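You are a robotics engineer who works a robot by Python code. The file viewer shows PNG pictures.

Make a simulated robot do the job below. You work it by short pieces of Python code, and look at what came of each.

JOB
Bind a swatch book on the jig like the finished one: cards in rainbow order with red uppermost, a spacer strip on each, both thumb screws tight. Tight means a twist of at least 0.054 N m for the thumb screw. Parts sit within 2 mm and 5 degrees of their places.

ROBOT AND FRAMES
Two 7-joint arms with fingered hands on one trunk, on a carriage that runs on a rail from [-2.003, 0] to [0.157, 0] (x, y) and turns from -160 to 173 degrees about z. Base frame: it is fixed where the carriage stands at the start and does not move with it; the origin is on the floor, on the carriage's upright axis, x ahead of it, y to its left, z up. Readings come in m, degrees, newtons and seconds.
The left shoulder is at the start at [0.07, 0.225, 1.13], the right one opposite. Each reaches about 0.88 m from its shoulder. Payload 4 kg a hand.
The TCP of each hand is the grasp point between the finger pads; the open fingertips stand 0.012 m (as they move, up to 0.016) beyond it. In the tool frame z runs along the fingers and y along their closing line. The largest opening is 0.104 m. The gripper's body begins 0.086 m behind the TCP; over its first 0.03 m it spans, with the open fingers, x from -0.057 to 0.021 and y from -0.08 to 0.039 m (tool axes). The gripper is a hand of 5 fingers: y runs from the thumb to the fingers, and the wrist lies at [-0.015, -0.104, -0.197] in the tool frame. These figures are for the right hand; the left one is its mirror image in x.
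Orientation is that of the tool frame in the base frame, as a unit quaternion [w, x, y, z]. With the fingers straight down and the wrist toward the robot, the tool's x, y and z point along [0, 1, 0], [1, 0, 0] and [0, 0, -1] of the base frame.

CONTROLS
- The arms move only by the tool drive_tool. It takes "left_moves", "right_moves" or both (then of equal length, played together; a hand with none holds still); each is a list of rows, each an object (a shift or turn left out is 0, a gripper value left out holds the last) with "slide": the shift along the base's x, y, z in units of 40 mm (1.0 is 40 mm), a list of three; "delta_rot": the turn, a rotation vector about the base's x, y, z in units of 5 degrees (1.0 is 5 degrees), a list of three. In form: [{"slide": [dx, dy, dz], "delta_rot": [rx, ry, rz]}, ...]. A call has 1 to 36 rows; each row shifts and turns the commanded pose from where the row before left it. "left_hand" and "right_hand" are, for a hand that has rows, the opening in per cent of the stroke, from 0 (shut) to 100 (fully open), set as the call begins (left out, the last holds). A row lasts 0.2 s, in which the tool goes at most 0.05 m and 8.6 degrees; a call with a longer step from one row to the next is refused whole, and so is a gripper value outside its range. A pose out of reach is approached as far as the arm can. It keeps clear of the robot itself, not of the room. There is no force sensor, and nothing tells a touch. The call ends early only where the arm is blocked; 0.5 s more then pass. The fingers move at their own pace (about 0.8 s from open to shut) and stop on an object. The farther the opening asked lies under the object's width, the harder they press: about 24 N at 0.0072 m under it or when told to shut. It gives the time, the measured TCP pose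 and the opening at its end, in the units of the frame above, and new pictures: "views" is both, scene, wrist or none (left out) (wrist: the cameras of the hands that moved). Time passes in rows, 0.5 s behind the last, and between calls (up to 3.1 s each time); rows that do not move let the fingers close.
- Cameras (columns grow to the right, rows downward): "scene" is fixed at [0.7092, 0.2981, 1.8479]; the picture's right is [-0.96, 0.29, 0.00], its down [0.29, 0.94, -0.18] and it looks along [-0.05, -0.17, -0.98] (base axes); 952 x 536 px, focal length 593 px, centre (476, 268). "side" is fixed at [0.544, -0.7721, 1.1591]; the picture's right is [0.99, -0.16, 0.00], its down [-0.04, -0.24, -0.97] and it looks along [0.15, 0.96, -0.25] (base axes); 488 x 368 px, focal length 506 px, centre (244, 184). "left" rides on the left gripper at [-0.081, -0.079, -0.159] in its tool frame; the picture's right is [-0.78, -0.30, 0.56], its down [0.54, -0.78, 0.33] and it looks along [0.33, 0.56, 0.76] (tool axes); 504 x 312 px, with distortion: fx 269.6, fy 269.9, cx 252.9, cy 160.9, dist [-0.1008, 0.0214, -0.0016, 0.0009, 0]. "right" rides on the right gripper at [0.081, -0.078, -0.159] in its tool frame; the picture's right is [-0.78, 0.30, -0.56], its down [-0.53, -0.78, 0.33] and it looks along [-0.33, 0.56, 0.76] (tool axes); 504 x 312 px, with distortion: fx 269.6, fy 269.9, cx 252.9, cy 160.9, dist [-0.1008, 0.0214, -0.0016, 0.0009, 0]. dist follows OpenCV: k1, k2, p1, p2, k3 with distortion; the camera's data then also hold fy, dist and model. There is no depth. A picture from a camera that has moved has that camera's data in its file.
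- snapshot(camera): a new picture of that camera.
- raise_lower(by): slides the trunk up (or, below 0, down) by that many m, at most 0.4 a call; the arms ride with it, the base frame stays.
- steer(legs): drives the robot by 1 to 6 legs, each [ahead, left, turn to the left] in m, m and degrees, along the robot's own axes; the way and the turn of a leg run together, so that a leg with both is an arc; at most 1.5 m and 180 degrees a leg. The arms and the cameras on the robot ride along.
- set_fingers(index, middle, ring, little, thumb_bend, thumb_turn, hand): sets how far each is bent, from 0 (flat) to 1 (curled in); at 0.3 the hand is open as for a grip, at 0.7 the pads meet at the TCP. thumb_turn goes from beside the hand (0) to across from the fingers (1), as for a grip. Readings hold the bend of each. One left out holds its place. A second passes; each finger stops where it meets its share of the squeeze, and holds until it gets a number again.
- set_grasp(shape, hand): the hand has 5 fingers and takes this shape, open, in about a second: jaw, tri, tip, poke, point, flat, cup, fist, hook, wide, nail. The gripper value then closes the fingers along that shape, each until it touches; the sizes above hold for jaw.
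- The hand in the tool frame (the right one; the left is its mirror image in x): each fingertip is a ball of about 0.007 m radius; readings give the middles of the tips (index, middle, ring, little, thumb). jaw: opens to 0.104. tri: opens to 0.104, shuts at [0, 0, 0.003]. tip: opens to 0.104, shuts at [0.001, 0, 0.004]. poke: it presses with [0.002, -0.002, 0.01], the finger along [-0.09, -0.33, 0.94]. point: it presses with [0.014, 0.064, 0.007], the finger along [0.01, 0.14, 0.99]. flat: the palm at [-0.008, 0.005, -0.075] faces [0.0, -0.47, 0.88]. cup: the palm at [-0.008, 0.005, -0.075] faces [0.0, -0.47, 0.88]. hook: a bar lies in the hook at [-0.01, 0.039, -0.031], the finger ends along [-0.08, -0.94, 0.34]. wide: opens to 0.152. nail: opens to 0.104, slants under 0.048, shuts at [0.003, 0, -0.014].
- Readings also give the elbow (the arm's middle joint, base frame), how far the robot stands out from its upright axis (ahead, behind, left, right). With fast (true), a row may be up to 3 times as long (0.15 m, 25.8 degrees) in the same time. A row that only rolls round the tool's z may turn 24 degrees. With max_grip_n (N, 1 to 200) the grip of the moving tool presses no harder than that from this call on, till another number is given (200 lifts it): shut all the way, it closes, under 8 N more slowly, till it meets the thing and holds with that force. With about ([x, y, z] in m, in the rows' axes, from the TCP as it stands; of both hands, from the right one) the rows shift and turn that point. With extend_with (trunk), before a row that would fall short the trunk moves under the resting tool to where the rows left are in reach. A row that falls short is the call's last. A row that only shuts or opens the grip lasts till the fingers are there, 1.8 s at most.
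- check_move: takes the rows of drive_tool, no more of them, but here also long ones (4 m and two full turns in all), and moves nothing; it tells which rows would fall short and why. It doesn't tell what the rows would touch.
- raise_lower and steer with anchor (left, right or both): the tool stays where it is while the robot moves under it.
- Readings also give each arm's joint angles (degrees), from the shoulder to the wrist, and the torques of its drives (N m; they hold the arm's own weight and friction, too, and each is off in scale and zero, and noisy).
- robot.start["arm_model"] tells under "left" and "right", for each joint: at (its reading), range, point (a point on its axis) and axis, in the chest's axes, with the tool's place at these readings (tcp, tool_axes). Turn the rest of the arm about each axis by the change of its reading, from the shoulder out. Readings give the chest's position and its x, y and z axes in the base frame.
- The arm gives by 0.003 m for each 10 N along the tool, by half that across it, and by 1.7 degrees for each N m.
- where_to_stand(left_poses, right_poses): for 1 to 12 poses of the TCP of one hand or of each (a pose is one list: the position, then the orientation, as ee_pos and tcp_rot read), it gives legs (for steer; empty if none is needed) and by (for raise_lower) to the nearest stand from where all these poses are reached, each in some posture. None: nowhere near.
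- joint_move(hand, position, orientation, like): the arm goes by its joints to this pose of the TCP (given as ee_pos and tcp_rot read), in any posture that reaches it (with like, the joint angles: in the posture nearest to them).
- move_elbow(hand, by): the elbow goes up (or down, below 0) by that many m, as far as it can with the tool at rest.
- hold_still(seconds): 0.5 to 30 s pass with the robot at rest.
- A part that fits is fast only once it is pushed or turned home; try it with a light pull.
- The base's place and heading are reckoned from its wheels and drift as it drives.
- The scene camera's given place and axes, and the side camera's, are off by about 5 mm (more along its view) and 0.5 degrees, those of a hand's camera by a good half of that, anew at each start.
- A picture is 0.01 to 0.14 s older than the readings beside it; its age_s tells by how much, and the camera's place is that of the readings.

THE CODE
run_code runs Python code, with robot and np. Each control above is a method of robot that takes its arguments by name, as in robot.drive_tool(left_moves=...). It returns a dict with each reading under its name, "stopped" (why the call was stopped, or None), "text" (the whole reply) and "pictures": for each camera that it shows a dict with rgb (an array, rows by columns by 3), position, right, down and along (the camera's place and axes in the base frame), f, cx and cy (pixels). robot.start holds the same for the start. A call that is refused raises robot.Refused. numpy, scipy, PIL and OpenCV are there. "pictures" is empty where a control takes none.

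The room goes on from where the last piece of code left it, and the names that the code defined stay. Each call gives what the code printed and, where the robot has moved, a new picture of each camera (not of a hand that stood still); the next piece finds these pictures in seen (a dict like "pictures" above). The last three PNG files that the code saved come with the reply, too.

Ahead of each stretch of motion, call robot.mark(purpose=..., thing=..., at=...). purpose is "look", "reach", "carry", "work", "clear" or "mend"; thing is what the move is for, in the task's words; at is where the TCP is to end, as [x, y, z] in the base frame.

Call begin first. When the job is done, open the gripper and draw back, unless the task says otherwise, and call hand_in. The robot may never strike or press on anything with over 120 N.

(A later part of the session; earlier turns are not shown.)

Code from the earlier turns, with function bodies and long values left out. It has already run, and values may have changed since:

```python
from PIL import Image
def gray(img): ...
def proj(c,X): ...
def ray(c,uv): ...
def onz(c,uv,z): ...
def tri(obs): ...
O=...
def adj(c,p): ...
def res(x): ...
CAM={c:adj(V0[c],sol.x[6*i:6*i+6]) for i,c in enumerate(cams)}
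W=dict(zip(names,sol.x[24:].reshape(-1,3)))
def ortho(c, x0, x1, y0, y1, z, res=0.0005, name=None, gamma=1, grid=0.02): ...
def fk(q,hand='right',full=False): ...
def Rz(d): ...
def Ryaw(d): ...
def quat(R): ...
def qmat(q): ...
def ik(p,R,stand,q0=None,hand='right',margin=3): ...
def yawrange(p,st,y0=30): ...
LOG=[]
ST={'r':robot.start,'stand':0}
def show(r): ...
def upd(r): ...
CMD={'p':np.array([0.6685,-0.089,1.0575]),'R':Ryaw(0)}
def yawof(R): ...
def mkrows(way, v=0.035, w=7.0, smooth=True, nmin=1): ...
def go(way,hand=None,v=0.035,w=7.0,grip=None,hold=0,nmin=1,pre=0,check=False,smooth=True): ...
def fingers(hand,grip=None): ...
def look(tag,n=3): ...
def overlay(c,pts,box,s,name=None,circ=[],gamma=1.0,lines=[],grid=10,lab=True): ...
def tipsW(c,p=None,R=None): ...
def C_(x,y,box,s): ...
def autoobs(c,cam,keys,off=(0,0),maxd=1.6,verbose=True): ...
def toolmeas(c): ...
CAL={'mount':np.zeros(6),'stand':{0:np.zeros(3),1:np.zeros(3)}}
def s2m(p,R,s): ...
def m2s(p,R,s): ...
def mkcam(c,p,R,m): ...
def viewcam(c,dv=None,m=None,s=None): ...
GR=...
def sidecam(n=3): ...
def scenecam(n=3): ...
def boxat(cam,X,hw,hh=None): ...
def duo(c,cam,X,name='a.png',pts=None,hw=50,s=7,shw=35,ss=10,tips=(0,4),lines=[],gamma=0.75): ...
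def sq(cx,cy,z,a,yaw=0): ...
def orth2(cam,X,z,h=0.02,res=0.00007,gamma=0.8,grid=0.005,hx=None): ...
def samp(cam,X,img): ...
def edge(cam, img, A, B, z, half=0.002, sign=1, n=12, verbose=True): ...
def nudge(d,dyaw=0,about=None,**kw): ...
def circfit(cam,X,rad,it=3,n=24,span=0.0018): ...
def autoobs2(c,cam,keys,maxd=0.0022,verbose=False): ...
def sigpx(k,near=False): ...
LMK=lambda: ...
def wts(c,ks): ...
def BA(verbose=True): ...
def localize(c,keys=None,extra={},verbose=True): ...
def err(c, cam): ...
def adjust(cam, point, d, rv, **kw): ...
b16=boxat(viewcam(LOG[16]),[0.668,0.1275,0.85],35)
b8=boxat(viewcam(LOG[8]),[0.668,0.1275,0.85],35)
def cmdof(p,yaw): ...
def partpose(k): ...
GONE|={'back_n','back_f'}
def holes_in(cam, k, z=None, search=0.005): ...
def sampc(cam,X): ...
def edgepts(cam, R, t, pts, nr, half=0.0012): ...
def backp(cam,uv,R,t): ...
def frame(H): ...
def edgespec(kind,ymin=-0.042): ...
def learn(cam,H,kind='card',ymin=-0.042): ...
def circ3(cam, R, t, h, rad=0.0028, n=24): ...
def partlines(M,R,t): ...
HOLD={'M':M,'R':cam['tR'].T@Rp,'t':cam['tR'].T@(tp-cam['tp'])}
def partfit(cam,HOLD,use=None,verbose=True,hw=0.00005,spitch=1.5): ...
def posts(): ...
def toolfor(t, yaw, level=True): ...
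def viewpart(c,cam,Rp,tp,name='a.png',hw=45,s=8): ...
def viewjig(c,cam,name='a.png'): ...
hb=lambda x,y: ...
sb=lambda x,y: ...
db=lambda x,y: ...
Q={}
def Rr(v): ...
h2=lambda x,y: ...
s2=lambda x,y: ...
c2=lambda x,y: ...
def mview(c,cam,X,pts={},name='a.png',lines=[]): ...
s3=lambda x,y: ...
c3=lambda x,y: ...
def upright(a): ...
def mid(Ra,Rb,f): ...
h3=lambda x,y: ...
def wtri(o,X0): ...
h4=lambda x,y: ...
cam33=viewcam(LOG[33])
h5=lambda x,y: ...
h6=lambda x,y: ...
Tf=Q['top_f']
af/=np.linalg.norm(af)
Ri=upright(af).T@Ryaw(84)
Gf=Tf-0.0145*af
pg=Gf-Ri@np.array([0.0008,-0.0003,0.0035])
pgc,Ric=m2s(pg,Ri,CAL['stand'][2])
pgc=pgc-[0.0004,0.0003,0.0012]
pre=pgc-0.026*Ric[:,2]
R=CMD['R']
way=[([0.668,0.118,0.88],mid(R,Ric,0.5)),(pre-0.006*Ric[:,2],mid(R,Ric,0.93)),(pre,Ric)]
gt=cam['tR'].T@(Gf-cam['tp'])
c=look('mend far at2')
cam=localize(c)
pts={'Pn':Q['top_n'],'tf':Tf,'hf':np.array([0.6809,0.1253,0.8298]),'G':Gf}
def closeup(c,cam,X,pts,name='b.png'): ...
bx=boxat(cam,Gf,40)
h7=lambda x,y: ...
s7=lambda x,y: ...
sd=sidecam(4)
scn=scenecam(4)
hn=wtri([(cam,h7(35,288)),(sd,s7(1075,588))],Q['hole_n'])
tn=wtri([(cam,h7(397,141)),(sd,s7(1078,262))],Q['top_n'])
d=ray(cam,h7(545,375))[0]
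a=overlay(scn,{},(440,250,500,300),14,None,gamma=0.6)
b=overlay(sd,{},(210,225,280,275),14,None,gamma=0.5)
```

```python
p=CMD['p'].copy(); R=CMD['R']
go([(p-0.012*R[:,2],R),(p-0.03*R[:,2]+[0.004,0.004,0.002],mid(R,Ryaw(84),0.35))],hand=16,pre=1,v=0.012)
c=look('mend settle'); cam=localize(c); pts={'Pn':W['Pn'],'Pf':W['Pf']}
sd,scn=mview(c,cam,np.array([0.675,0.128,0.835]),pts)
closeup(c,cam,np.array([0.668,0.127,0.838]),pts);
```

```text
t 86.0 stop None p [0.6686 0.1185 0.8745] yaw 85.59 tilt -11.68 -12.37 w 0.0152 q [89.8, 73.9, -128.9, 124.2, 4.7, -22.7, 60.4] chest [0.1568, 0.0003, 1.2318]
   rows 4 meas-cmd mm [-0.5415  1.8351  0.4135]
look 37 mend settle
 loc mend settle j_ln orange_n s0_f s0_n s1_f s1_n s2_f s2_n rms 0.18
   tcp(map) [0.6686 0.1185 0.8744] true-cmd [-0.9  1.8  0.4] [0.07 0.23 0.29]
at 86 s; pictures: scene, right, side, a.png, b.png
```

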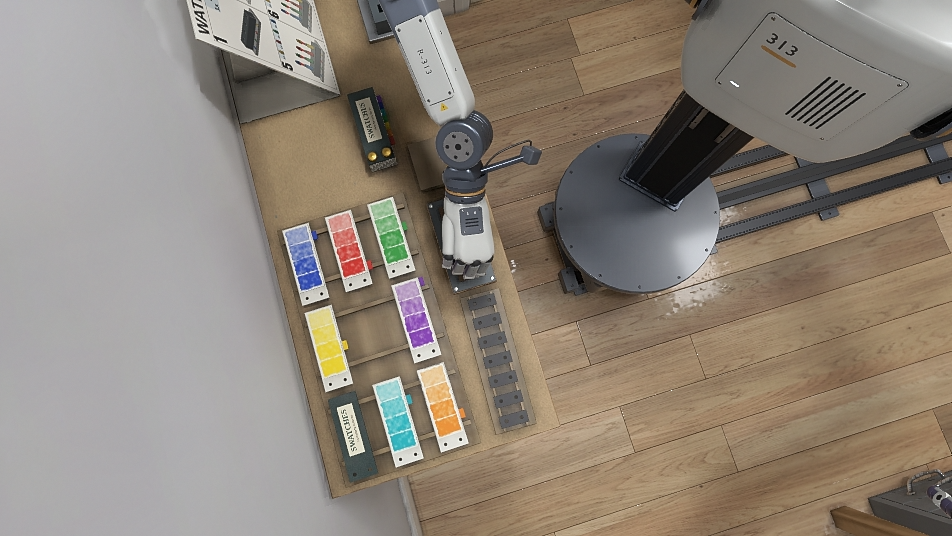

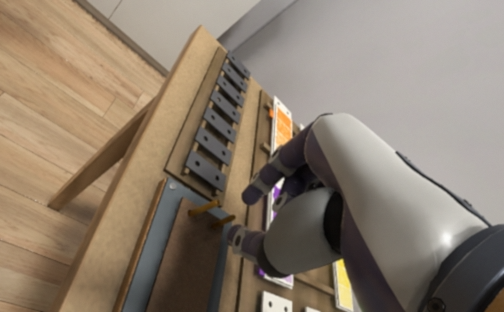

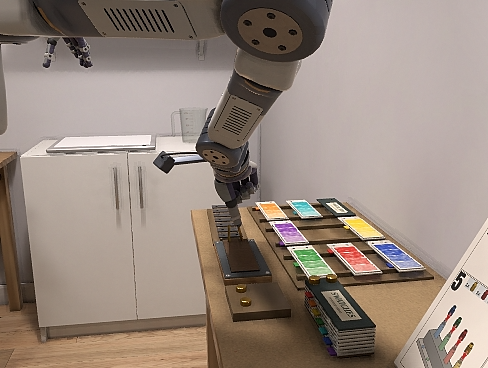

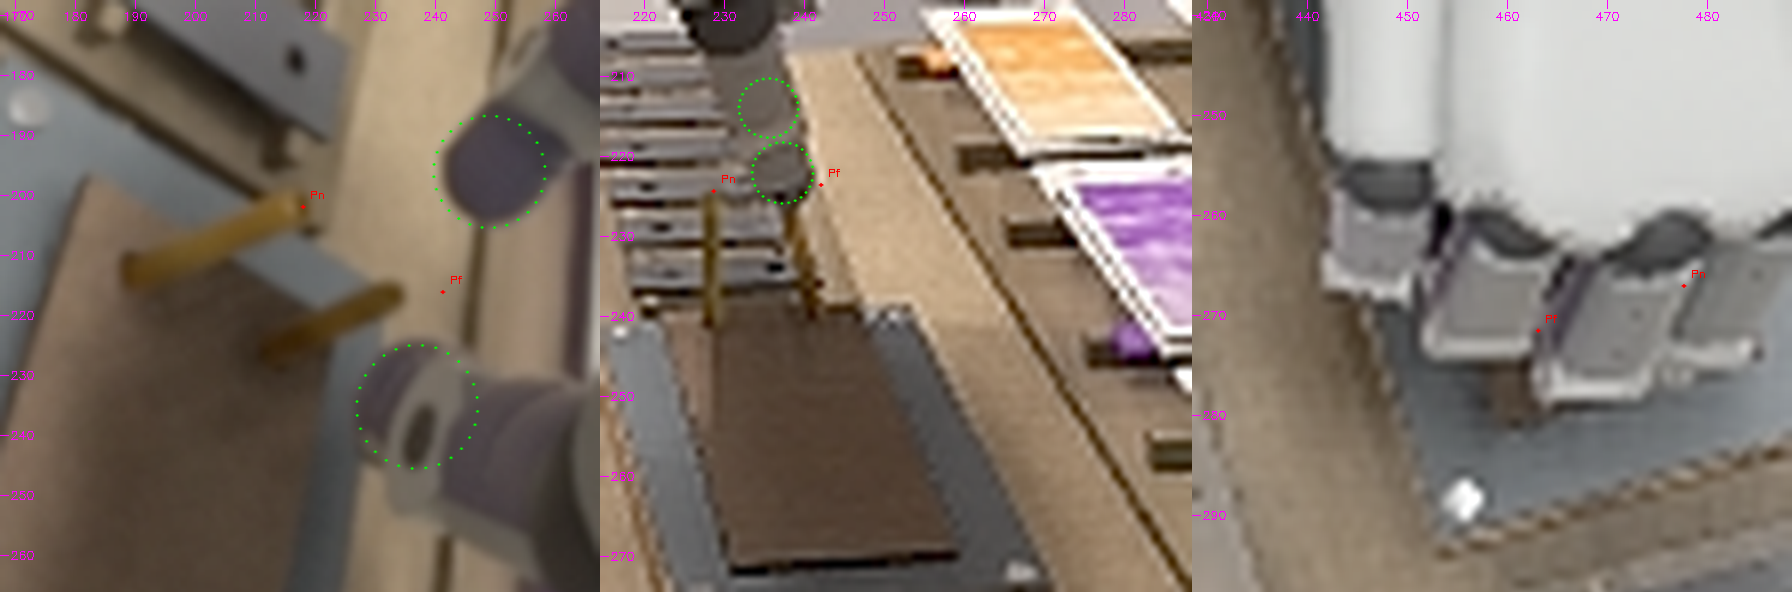

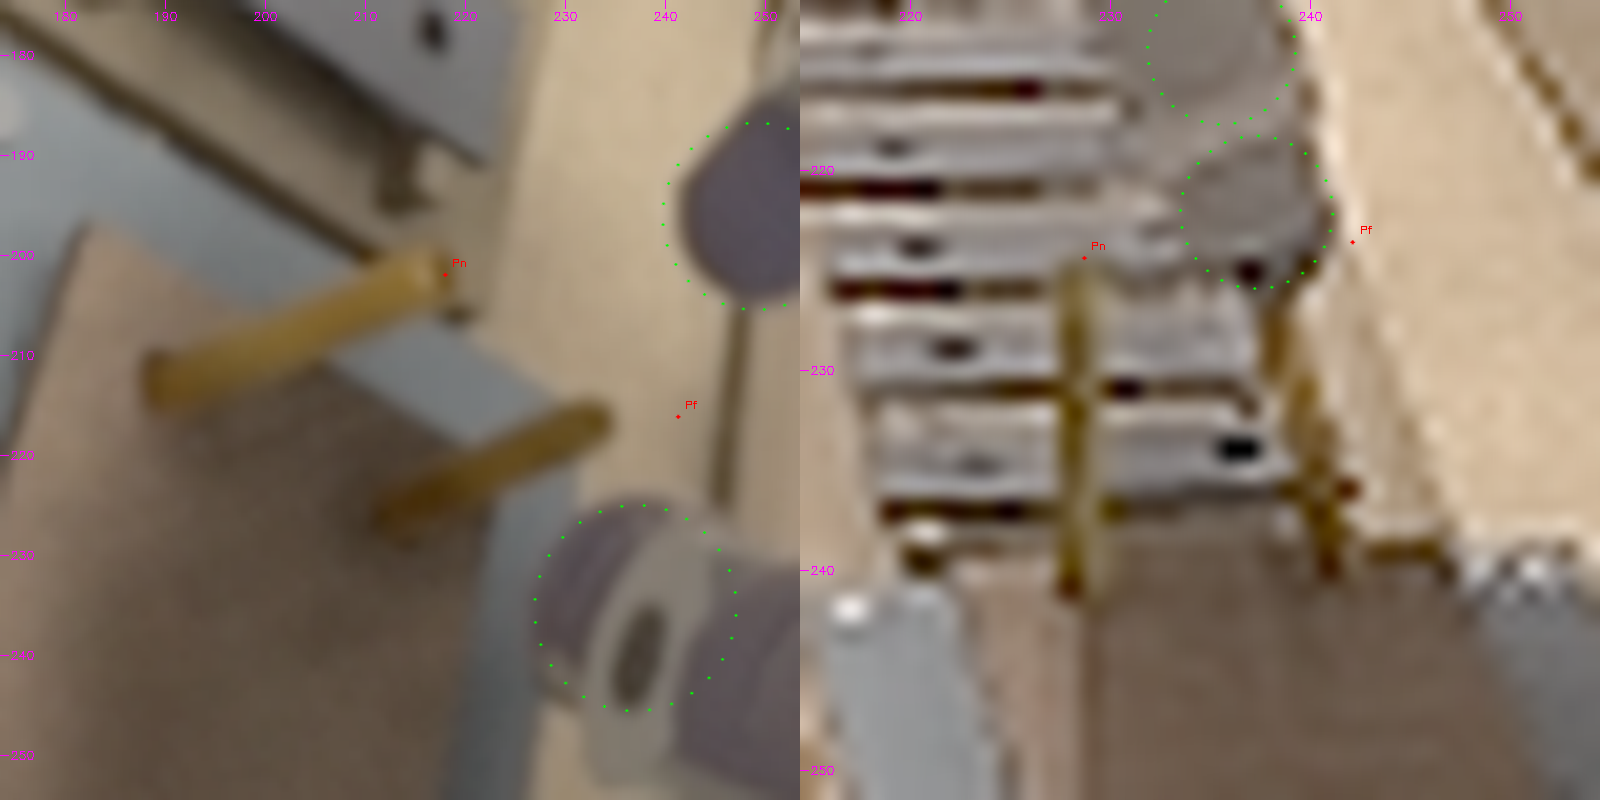

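```python
bx=boxat(cam,np.array([0.668,0.127,0.838]),40); h7=lambda x,y:C_(x,y,bx,10); sd=sidecam(4)
cam36=viewcam(LOG[36])
for k,o in {'top_n':[(cam,h7(438,277)),(sd,(228.5,224.4))],'hole_n':[(cam,h7(165,385)),(sd,(228.5,241.6))],'top_f':[(cam,h7(597,420)),(sd,(238.0,225.3))],'hole_f':[(cam,h7(397,520)),(sd,(241.4,240.6))]}.items():
    Q[k]=wtri(o,Q[k]); print(k,Q[k],[np.round(proj(c_,Q[k])[0]-u,1).tolist() for c_,u in o])
for s in 'nf':
    v=Q['top_'+s]-Q['hole_'+s]; print('base',s,Q['top_'+s]-0.0415*v/np.linalg.norm(v),v/np.linalg.norm(v),np.linalg.norm(v))
print(onz(sd,(230.7,271.6),0.8165),onz(sd,(259,269.5),0.8165))
ortho(cam,0.62,0.72,0.0,0.16,0.822,0.00012,'a.png',gamma=0.6,grid=0.01);
```

```text
top_n [0.6549 0.1268 0.8559] [[0.0, 0.0], [-0.1, 0.1]]
hole_n [0.6553 0.1276 0.8217] [[-0.2, -0.0], [0.3, -0.2]]
top_f [0.6733 0.1238 0.8549] [[-0.2, 0.0], [0.3, -0.4]]
hole_f [0.6803 0.1261 0.8232] [[-0.3, -0.0], [0.5, -0.4]]
base n [0.6554 0.1277 0.8144] [-0.0122 -0.0233  0.9997] 0.034170713714723154
base f [0.6822 0.1267 0.8145] [-0.2137 -0.0704  0.9744] 0.03257411449174921
[0.6421 0.0008 0.8165] [0.69   0.0015 0.8165]
at 86 s; pictures: a.png
```

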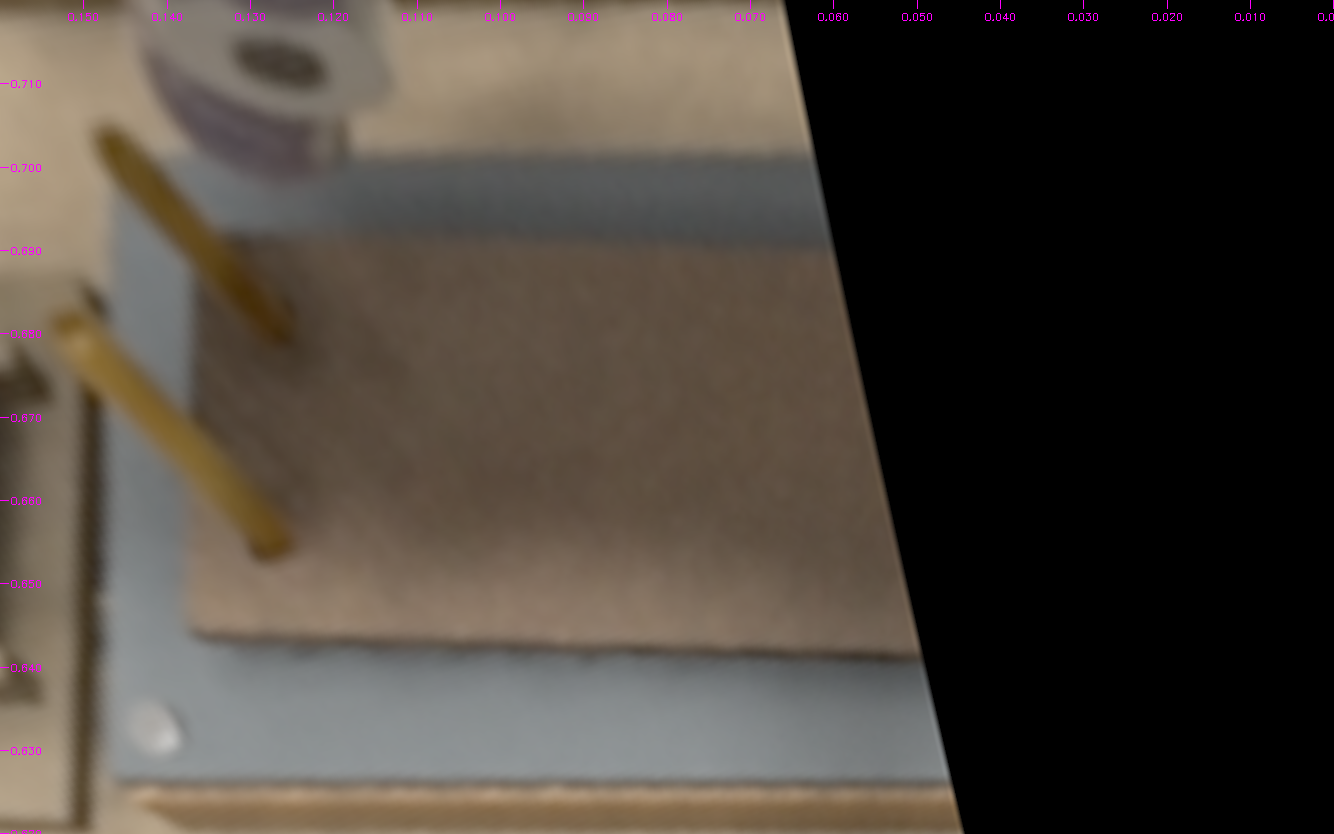

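```python
robot.mark(purpose='mend',thing='far binding post',at=[0.697,0.121,0.827])
tgt,Rt=cmdof([0.7025,0.121,0.8272],89); tgt=tgt-[0,0,0.0006]
p=CMD['p'].copy(); R=CMD['R']
way=[([0.695,0.12,0.876],mid(R,Rt,0.8)),(tgt+[0.002,0,0.03],Rt),(tgt,Rt)]
go(way,check=True)
go(way,hand=5,v=0.018)
c=look('mend nudge pre'); cam=localize(c); print(ST['r']['right_fingertips'])
closeup(c,cam,np.array([0.678,0.127,0.83]),pts);
```

```text
every row is in reach
right fingertips at the last pose, as now bent (base frame): [[0.701, 0.137, 0.823], [0.71, 0.118, 0.875], [0.727, 0.114, 0.883], [0.738, 0.113, 0.888], [0.702, 0.106, 0.824]]
t 87.6 stop None p [0.7013 0.1217 0.8287] yaw 88.97 tilt 0.12 0.34 w 0.0055 q [95.2, 60.8, -136.4, 104.0, 87.8, -12.1, -7.9] chest [0.1571, 0.0006, 1.2357]
   rows 6 meas-cmd mm [-0.9006  0.6766  2.1   ]
look 38 mend nudge pre
 loc mend nudge pre cyan_f cyan_n front_f green_n orange_f orange_n s0_f s0_n s1_f s1_n s2_f s2_n s3_f s3_n rms 0.05
   tcp(map) [0.7014 0.1218 0.828 ] true-cmd [-1.1  0.8  1.4] [-0.01  0.38 -0.03]
[[0.0008, 0.0094, 0.0037], [-0.0079, -0.0032, -0.0471], [-0.0251, -0.007, -0.0549], [-0.0373, -0.0076, -0.0624], [-0.0003, -0.0099, 0.003]]
at 88 s; pictures: scene, right, side, b.png
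```

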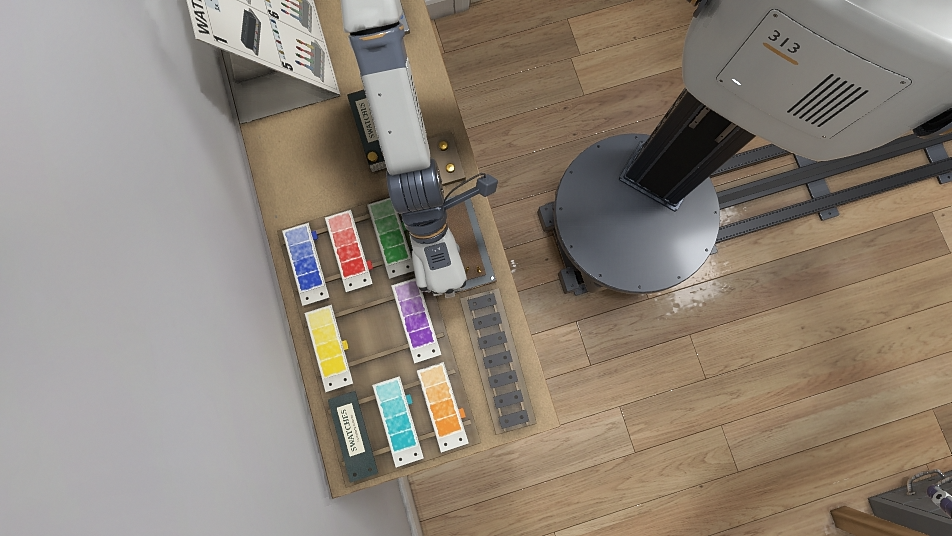

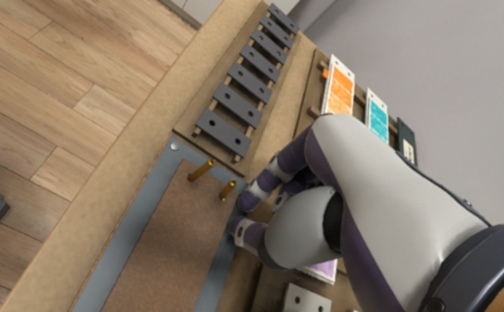

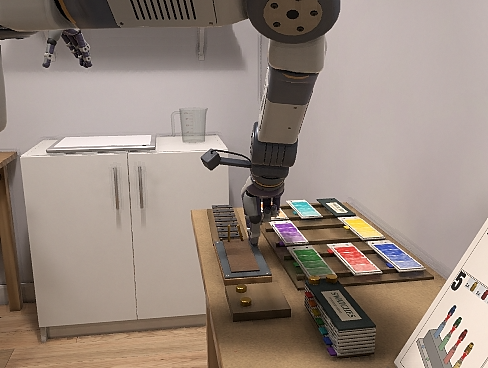

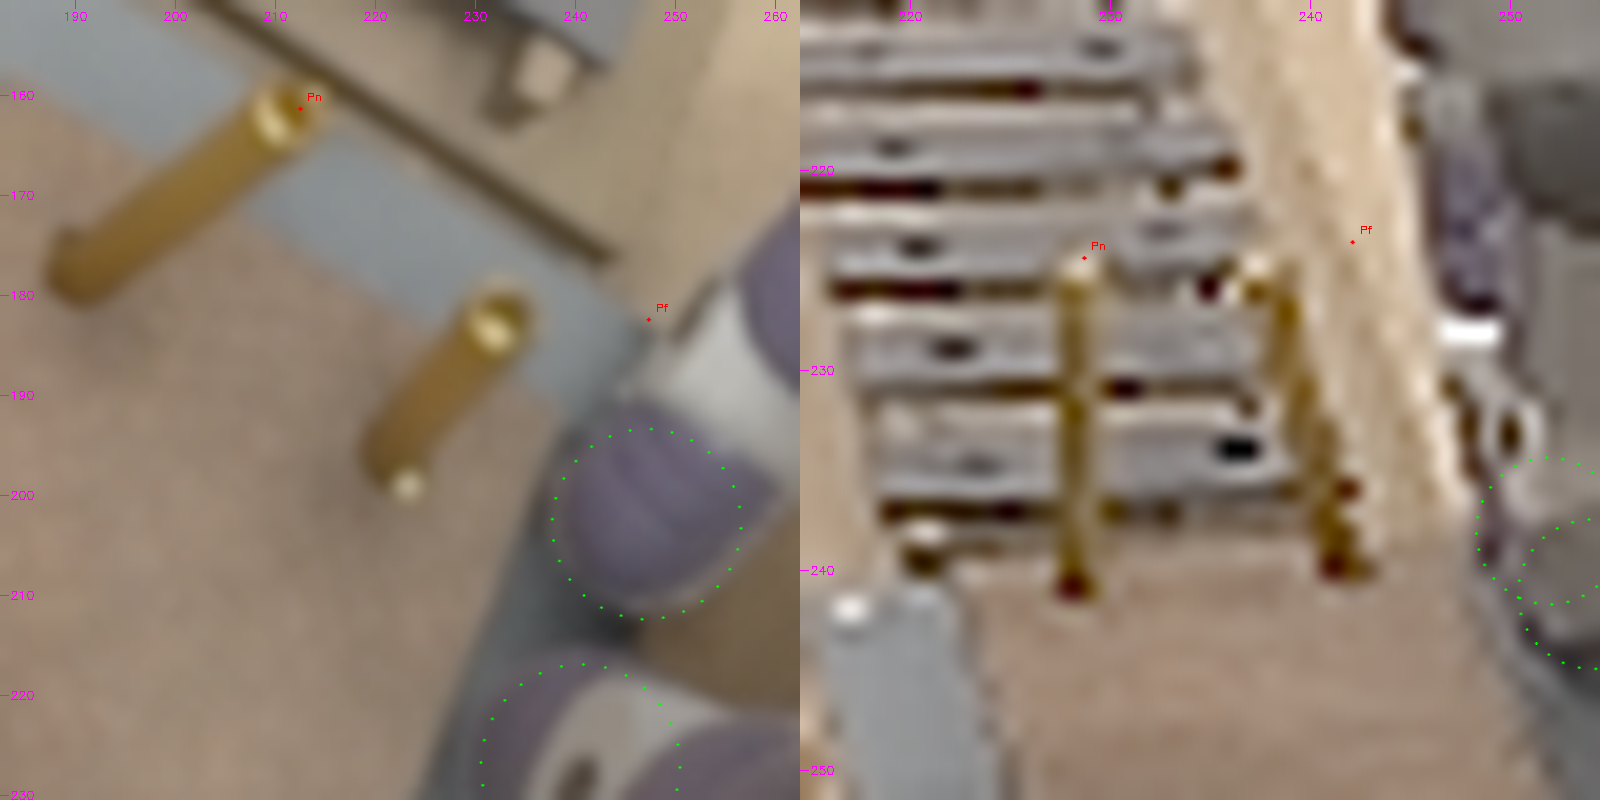

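```python
p=CMD['p'].copy(); R=CMD['R']
go([(p+[-0.002,0,-0.0008],R),(p+[-0.0054,0,-0.0008],R)],v=0.0015)
c=look('mend nudged'); cam=localize(c)
closeup(c,cam,np.array([0.678,0.127,0.83]),pts);
```

```text
t 89.1 stop None p [0.6966 0.123  0.8273] yaw 89.08 tilt -0.11 0.23 w 0.0056 q [88.0, 63.9, -126.2, 105.0, 82.5, -16.8, -6.1] chest [0.1562, -0.0003, 1.2353]
   rows 5 meas-cmd mm [-0.2006  1.9766  1.5   ]
look 39 mend nudged
 loc mend nudged cyan_f cyan_n front_f green_n orange_f orange_n s0_f s0_n s1_f s1_n s2_f s2_n s3_f s3_n s4_f s4_n rms 0.08
   tcp(map) [0.6967 0.1225 0.8273] true-cmd [-0.4  1.5  1.5] [ 0.08  0.28 -0.02]
at 89 s; pictures: scene, right, side, b.png
```

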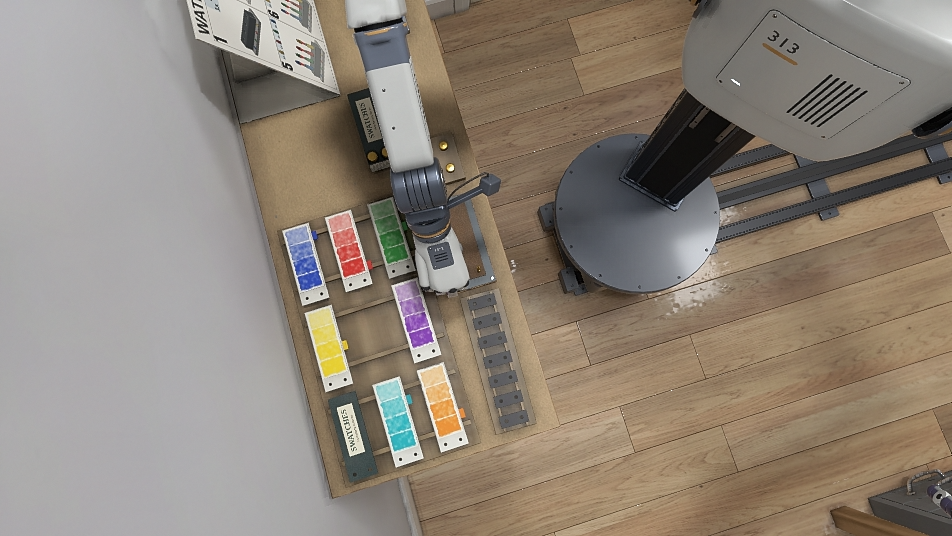

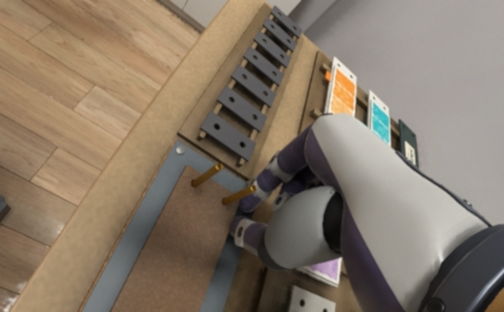

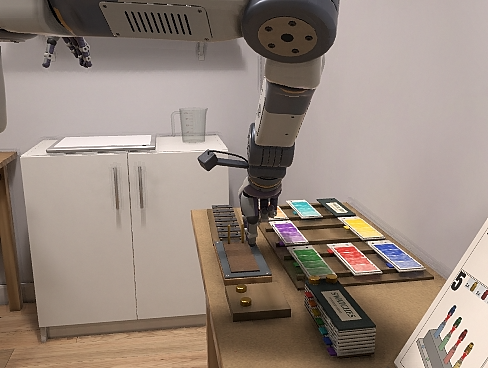

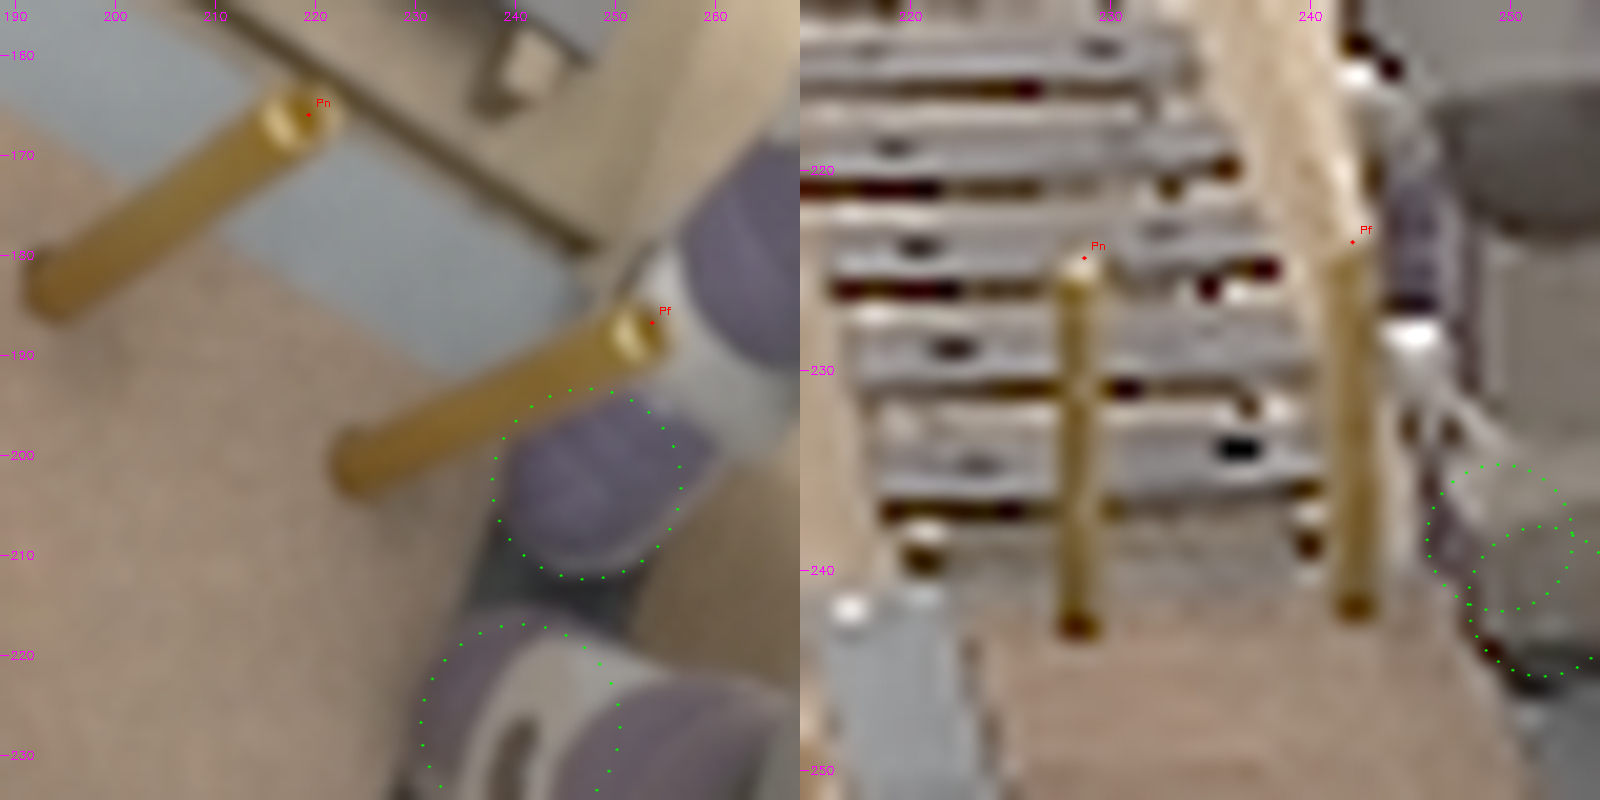

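```python
bx=boxat(cam,np.array([0.678,0.127,0.83]),40); h7=lambda x,y:C_(x,y,bx,10)
for k,u,v in (('n',(303,117),(228.5,243.2)),('f',(645,330),(242.3,242.2))):
    print(k,'top',onz(cam,h7(*u),0.8556),'hole',wtri([(cam,h7(*{'n':(52,290),'f':(357,465)}[k])),(CAM['side'],v)],W['P'+k]))
G=gray(cam['rgb']); Yl=cam['rgb'][:,:,0]-cam['rgb'][:,:,2]
for z in (0.8165,):
    edge(cam,Yl,(0.6435,0.132),(0.642,0.05),z,sign=1,half=0.003,n=30); edge(cam,Yl,(0.6915,0.10),(0.690,0.04),z,sign=-1,half=0.003,n=30)
edge(cam,Yl,(0.630,0.14),(0.630,0.06),0.8145,sign=-1,half=0.003,n=30); edge(cam,Yl,(0.7065,0.09),(0.7065,0.04),0.8145,sign=1,half=0.003,n=30)
print([W[k] for k in('j_ln','j_rn','j_lf','j_rf')])
ortho(cam,0.62,0.72,0.0,0.16,0.8165,0.00012,'a.png',gamma=0.7,grid=0.01);
```

```text
n top [0.6554 0.1271 0.8556] hole [0.6547 0.1266 0.8185]
f top [0.681  0.127  0.8556] hole [0.6806 0.1264 0.8186]
edge mid [0.6435 0.091 ] ang -90.78 rms mm 0.04
edge mid [0.6918 0.07  ] ang -91.33 rms mm 0.61
edge mid [0.6297 0.1   ] ang -90.00 rms mm 0.03
edge mid [0.708 0.065] ang -92.49 rms mm 1.16
[array([0.6354, 0.1451, 0.8157]), array([ 0.6349, -0.0105,  0.8158]), array([0.7017, 0.1452, 0.8159]), array([ 0.7012, -0.0106,  0.8157])]
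at 89 s; pictures: a.png
```

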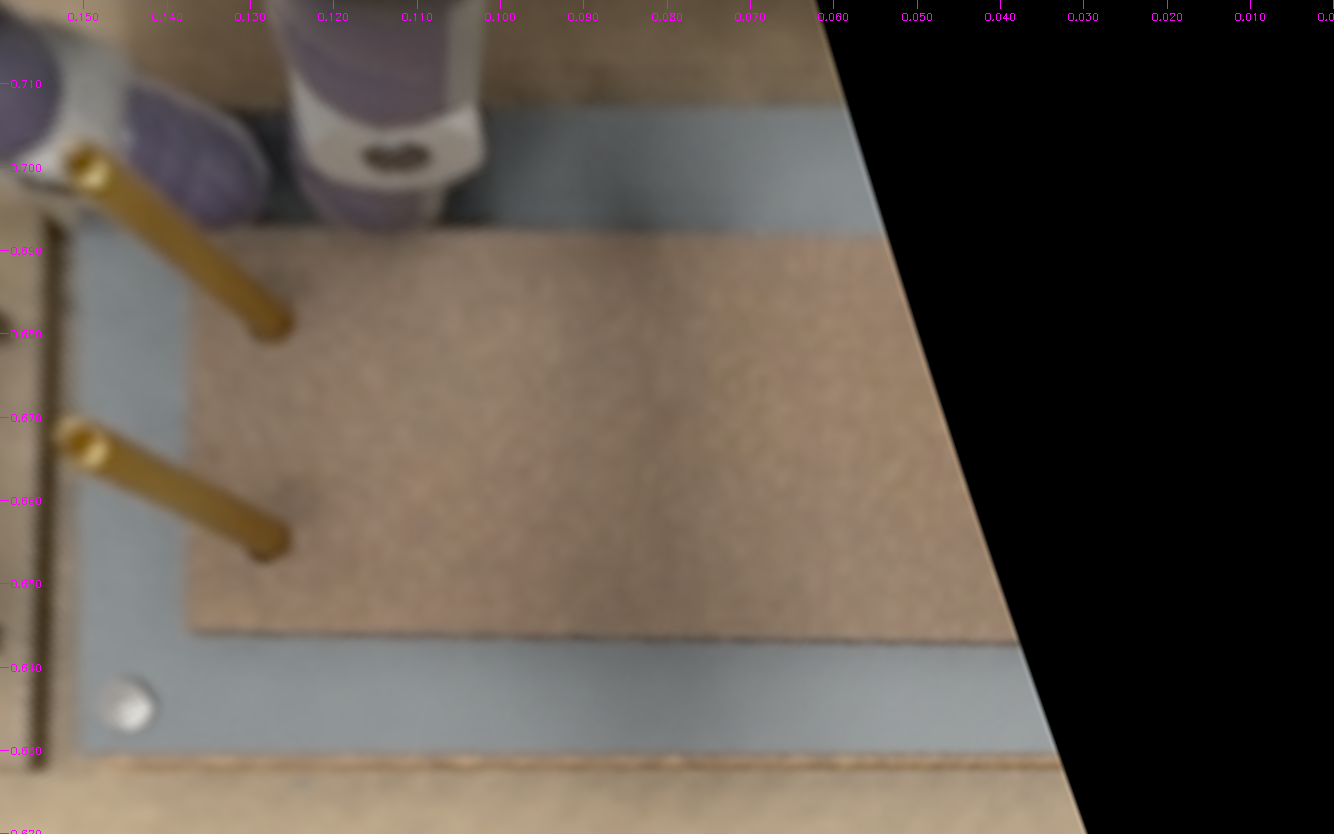

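```python
for c_ in LOG[26:]:
    pass
W['Pn']=np.array([0.6553,0.1271,0.8557]); W['Pf']=np.array([0.6811,0.1271,0.8557])
for c_ in LOG:
    for k in('Pn','Pf'): c_.get('obs',{}).pop(k,None)
for k in('Pn','Pf'): O['side'].pop(k,None)
GR=[g for g in GR if 'Pn' not in g]
LOG[39]['obs'].update(Pn=h7(303,117),Pf=h7(645,330)); O['side'].update(Pn=np.array([228.5,224.4]),Pf=np.array([242.1,223.6])); GR.append(['Pn','Pf'])
BA(verbose=False); print(W['Pn'],W['Pf'],W['violet_n'],W['violet_f'],W['j_ln'])
def graspof(k,gy,ztool=0.003):
    hc,yw=partpose(k); g=hc+Rz(yw)@np.array([0.0005,gy,0]); g[2]=ZTOP['s' if k[0]=='s' else 'c']+ztool; return g,yw
ZTOP={'c':W['back_n'][2]*0+np.mean([W[k][2] for k in('violet_n','violet_f','green_n','green_f')]),'s':W['s0_n'][2]}; print(ZTOP,W['back_n'],W['back_f'])
g,yw=graspof('violet',-0.058); pg,Rg=cmdof(g,yw); pg=pg-[0,0,0.0006]
robot.mark(purpose='reach',thing='violet card',at=[float(x) for x in pg])
p=CMD['p'].copy(); R=CMD['R']
way=[(p+[0.005,0,0.012],R),(p+[0.02,0.008,0.042],Ryaw(75)),(pg+[-0.004,-0.003,0.045],Rz(3)@Rg)]
go(way,check=True); go(way,w=7.5)
r=upd(robot.set_grasp(shape='tri',hand='right'))
go([(pg+[0,0,0.02],Rg),(pg,Rg)],hand=57,v=0.02)
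c=look('at violet'); cam=localize(c); print(ST['r']['right_fingertips'])
H0=holes_in(cam,'violet',z=ZTOP['c']); M=learn(cam,H0)
duo(c,cam,cam['tp']+[0,0.025,0],tips=(0,1,4),hw=70,s=5,lines=partlines(M,*frame(H0)))
```

```text
cost 340 n 1511 par 420 mount mm [-0.6407  2.5738 -1.2094] deg [-0.0076 -0.1663  0.2474] sd [0.1972 0.199  0.5035]
stands {0: array([ 0.    , -0.0006, -0.0002]), 1: array([-0., -0.,  0.]), 2: array([-0.    , -0.0001,  0.    ])}
[0.6549 0.1263 0.8564] [0.6804 0.1261 0.8564] [0.7683 0.2363 0.8175] [0.7942 0.2367 0.8175] [0.6353 0.1451 0.8158]
{'c': np.float64(0.8175223491499802), 's': np.float64(0.8163807323166631)} [0.8464 0.2375 0.818 ] [0.8725 0.2378 0.8179]
every row is in reach
right fingertips at the last pose, as now bent (base frame): [[0.788, 0.178, 0.862], [0.775, 0.168, 0.913], [0.773, 0.151, 0.921], [0.773, 0.139, 0.928], [0.768, 0.176, 0.863]]
t 92.5 stop None p [0.7796 0.1767 0.8658] yaw 3.73 tilt -0.17 0.16 w 0.0056 q [76.0, 48.5, -100.5, 100.7, 38.1, -76.9, 104.1] chest [0.1564, -0.0006, 1.2311]
   rows 15 meas-cmd mm [0.9884 1.0613 0.8777]
t 93.4 stop None p [0.7794 0.1767 0.8657] yaw 3.81 tilt -0.25 0.07 w 0.0956 q [76.0, 48.5, -100.5, 100.7, 38.0, -76.9, 104.0] chest [0.1564, -0.0007, 1.2311]
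t 94.5 stop None p [0.7836 0.1787 0.819 ] yaw 0.65 tilt -0.00 0.16 w 0.0621 q [71.0, 44.6, -101.4, 93.8, 35.1, -74.3, 108.2] chest [0.1566, 0.0009, 1.2356]
   rows 3 meas-cmd mm [ 0.9884  0.0613 -0.9223]
look 40 at violet
 loc at violet green_n violet_f violet_n yellow_f yellow_n rms 0.08
   tcp(map) [0.7826 0.1795 0.8191] true-cmd [ 0.   1.  -0.8] [ 0.06 -0.12 -0.12]
[[0.0082, 0.0394, 0.0035], [-0.0086, 0.0397, 0.0046], [-0.0256, -0.0071, -0.0555], [-0.036, -0.008, -0.0621], [0.0001, -0.0372, 0.0035]]
   hole [0.7684 0.2364 0.8175] r 2.63 e 0.04 con 16.9
   hole [0.7944 0.2367 0.8175] r 2.51 e 0.05 con 19.1
   spacing 26.01 yaw 0.74
   edge far 24.22 mm slope -0.03 deg rms 0.08
   edge near -24.26 mm slope -0.01 deg rms 0.09
   edge end 10.17 mm slope 0.21 deg rms 0.03
at 94 s; pictures: scene, right, side, a.png
```

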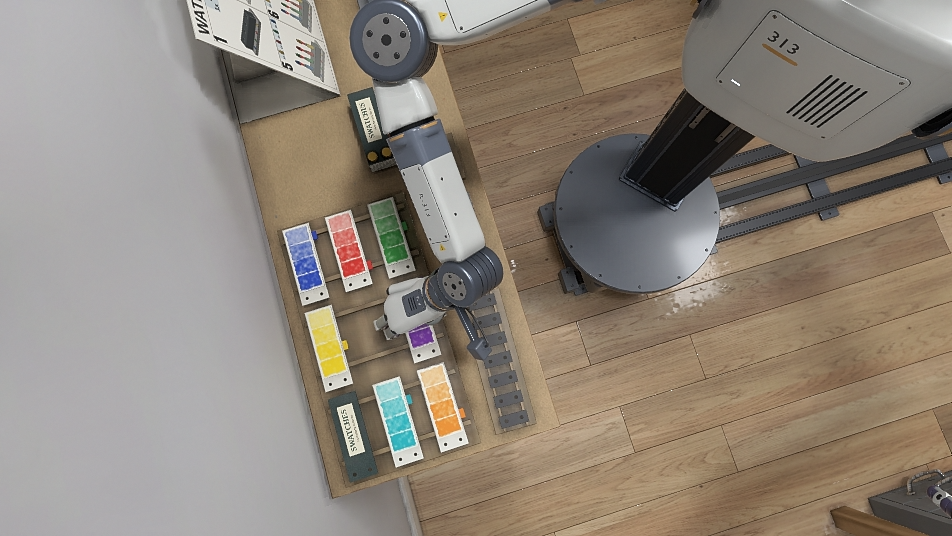

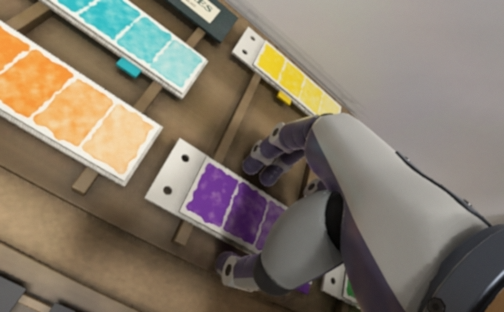

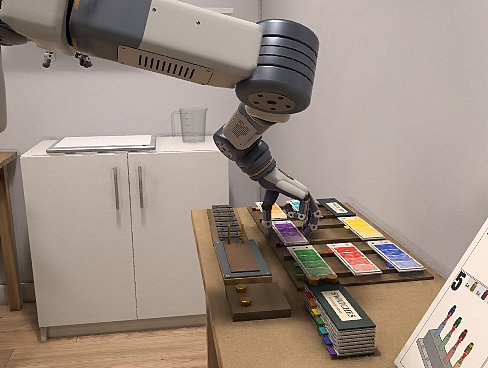

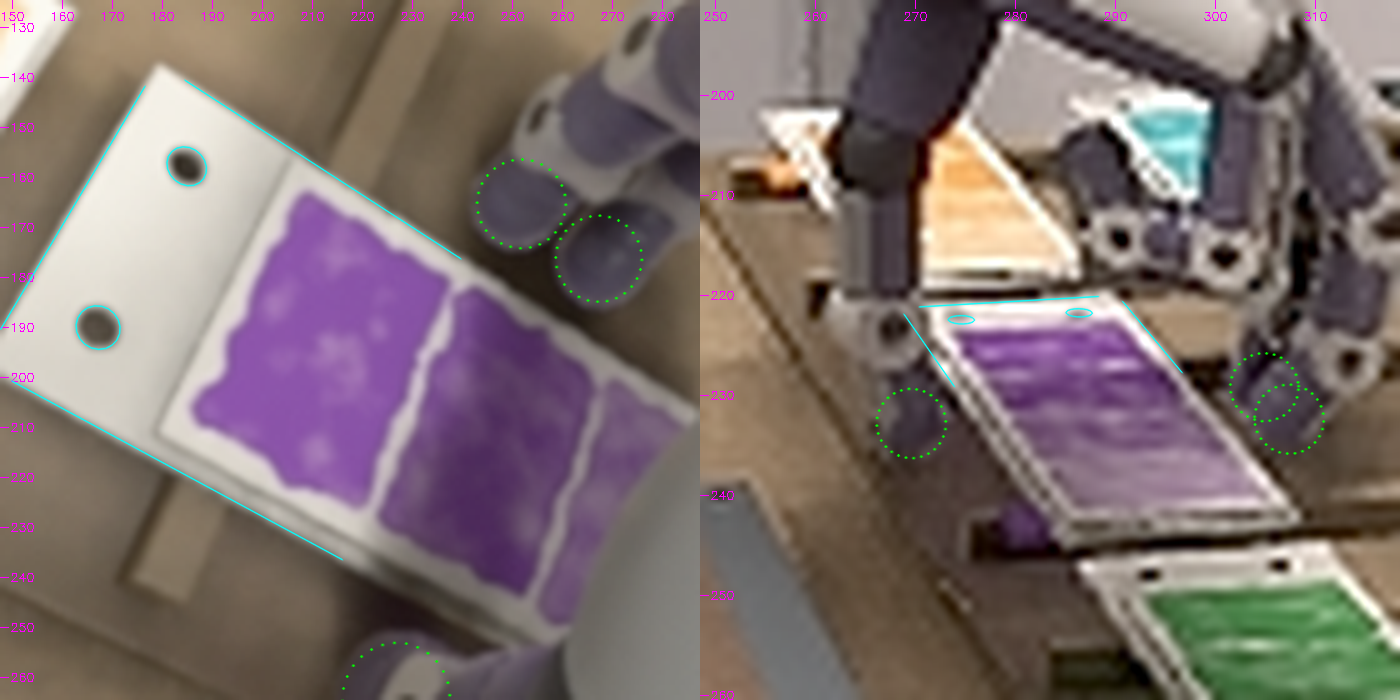

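```python
cm=viewcam(LOG[5]); Yl=cm['rgb'][:,:,0]-cm['rgb'][:,:,2]; G=gray(cm['rgb'])
edge(cm,G,(0.689,0.134),(0.689,0.122),0.8145,sign=1); edge(cm,Yl,(0.674,0.134),(0.674,0.125),0.8145,sign=1); edge(cm,Yl,(0.675,0.1345),(0.686,0.1345),0.8145,sign=-1); edge(cm,G,(0.676,0.12),(0.687,0.12),0.8145,sign=-1)
old=wtri([(viewcam(LOG[16]),C_(235,368,b16,10)),(viewcam(LOG[8]),C_(1075-700,508,b8,10)),(viewcam(LOG[14]),C_(413,311,(175,180),9))],W['Pn']); print('near top before mishap',old)
for z in (0.8552,0.8558): print(z,[onz(viewcam(LOG[39]),LOG[39]['obs'][k],z) for k in('Pn','Pf')])
LOG[39]['obs'].pop('Pn'); LOG[39]['obs'].pop('Pf'); O['side'].pop('Pn'); O['side'].pop('Pf'); GR=[g for g in GR if 'Pn' not in g]
ZP=old[2]; W['Pn'],W['Pf']=[onz(viewcam(LOG[39]),h7(*u),ZP) for u in((303,117),(645,330))]; print(W['Pn'],W['Pf'])
cam0=cam; z00=cam['tp'][2]
nudge([-0.0005,0,0.0017])
c=look('violet pre'); cam0=localize(c)
r=fingers(0,grip=8); GONE|={'violet_n','violet_f'}
c=look('violet gripped'); cam=localize(c)
def newhold(cam0,cam,H0,M,gy):
    R,t=frame(H0); HOLD.clear(); HOLD.update(M=M,gy=gy,z0=((t-cam0['tp'])@cam0['tR'])[2])
    H1=holes_in(cam,H0); R1,t1=frame(H1); HOLD.update(R=cam['tR'].T@R1,t=cam['tR'].T@(t1-cam['tp'])); print('   z0',HOLD['z0'])
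    return partfit(cam,HOLD)
Rp,tp=newhold(cam0,cam,H0,M,-0.058)
duo(c,cam,cam['tp']+[0,0.025,0],tips=(0,1,4),hw=70,s=5,lines=partlines(M,Rp,tp))
```

```text
edge mid [0.6892 0.128 ] ang -89.90 rms mm 0.06
edge mid [0.6746 0.1295] ang -89.45 rms mm 0.04
edge mid [0.6805 0.1341] ang 0.13 rms mm 0.05
edge mid [0.6815 0.1193] ang 1.12 rms mm 0.13
near top before mishap [0.6555 0.1272 0.8553]
0.8552 [array([0.6553, 0.127 , 0.8552]), array([0.6809, 0.1268, 0.8552])]
0.8558 [array([0.6551, 0.1267, 0.8558]), array([0.6807, 0.1265, 0.8558])]
[0.6552 0.1269 0.8553] [0.6809 0.1268 0.8553]
t 95.2 stop None p [0.7812 0.179  0.8222] yaw 0.81 tilt -0.00 0.16 w 0.0587 q [71.2, 44.7, -101.3, 94.2, 35.1, -74.6, 108.2] chest [0.1566, 0.0008, 1.2356]
   rows 1 meas-cmd mm [-0.9116  0.3613  0.5777]
look 41 violet pre
 loc violet pre green_n violet_f violet_n yellow_f yellow_n rms 0.08
   tcp(map) [0.7817 0.1796 0.821 ] true-cmd [-0.4  1.1 -0.6] [ 0.1  -0.13 -0.05]
t 96.3 stop None p [0.7811 0.1791 0.8224] yaw 0.81 tilt -0.00 0.16 w 0.0443 q [71.2, 44.7, -101.3, 94.2, 35.1, -74.6, 108.2] chest [0.1565, 0.0008, 1.2356]
   tips [[0.0087, 0.028, 0.0033], [-0.008, 0.0285, 0.0042], [-0.0249, -0.0067, -0.0578], [-0.036, -0.0075, -0.0641], [0.0, -0.0316, 0.0032]] [0.54, 0.53, 0.96, 0.98, 0.52, 1.0]
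look 42 violet gripped
 loc violet gripped green_n yellow_f yellow_n rms 0.04
   tcp(map) [0.7816 0.1797 0.8213] true-cmd [-0.5  1.1 -0.3] [ 0.14 -0.07 -0.05]
   hole [0.766  0.236  0.8175] r 2.61 e 0.04 con 17.0
   hole [0.7921 0.2366 0.8175] r 2.54 e 0.04 con 17.6
   spacing 26.06 yaw 1.44
   z0 0.0036139764356103547
   part at [0.7788 0.2363 0.818 ] rot [0.35 0.06 1.45] moved mm [-0.22  0.07  0.5 ] lift(thumb,fingers,holes) [ 0.03 -0.07  0.19] sd z 0.37
   holes ['2.60/0.04', '2.53/0.04'] {'far': '0.04~0.07', 'near': '0.04~0.07', 'end': '-0.02~0.04'}
at 96 s; pictures: scene, right, side, a.png
```

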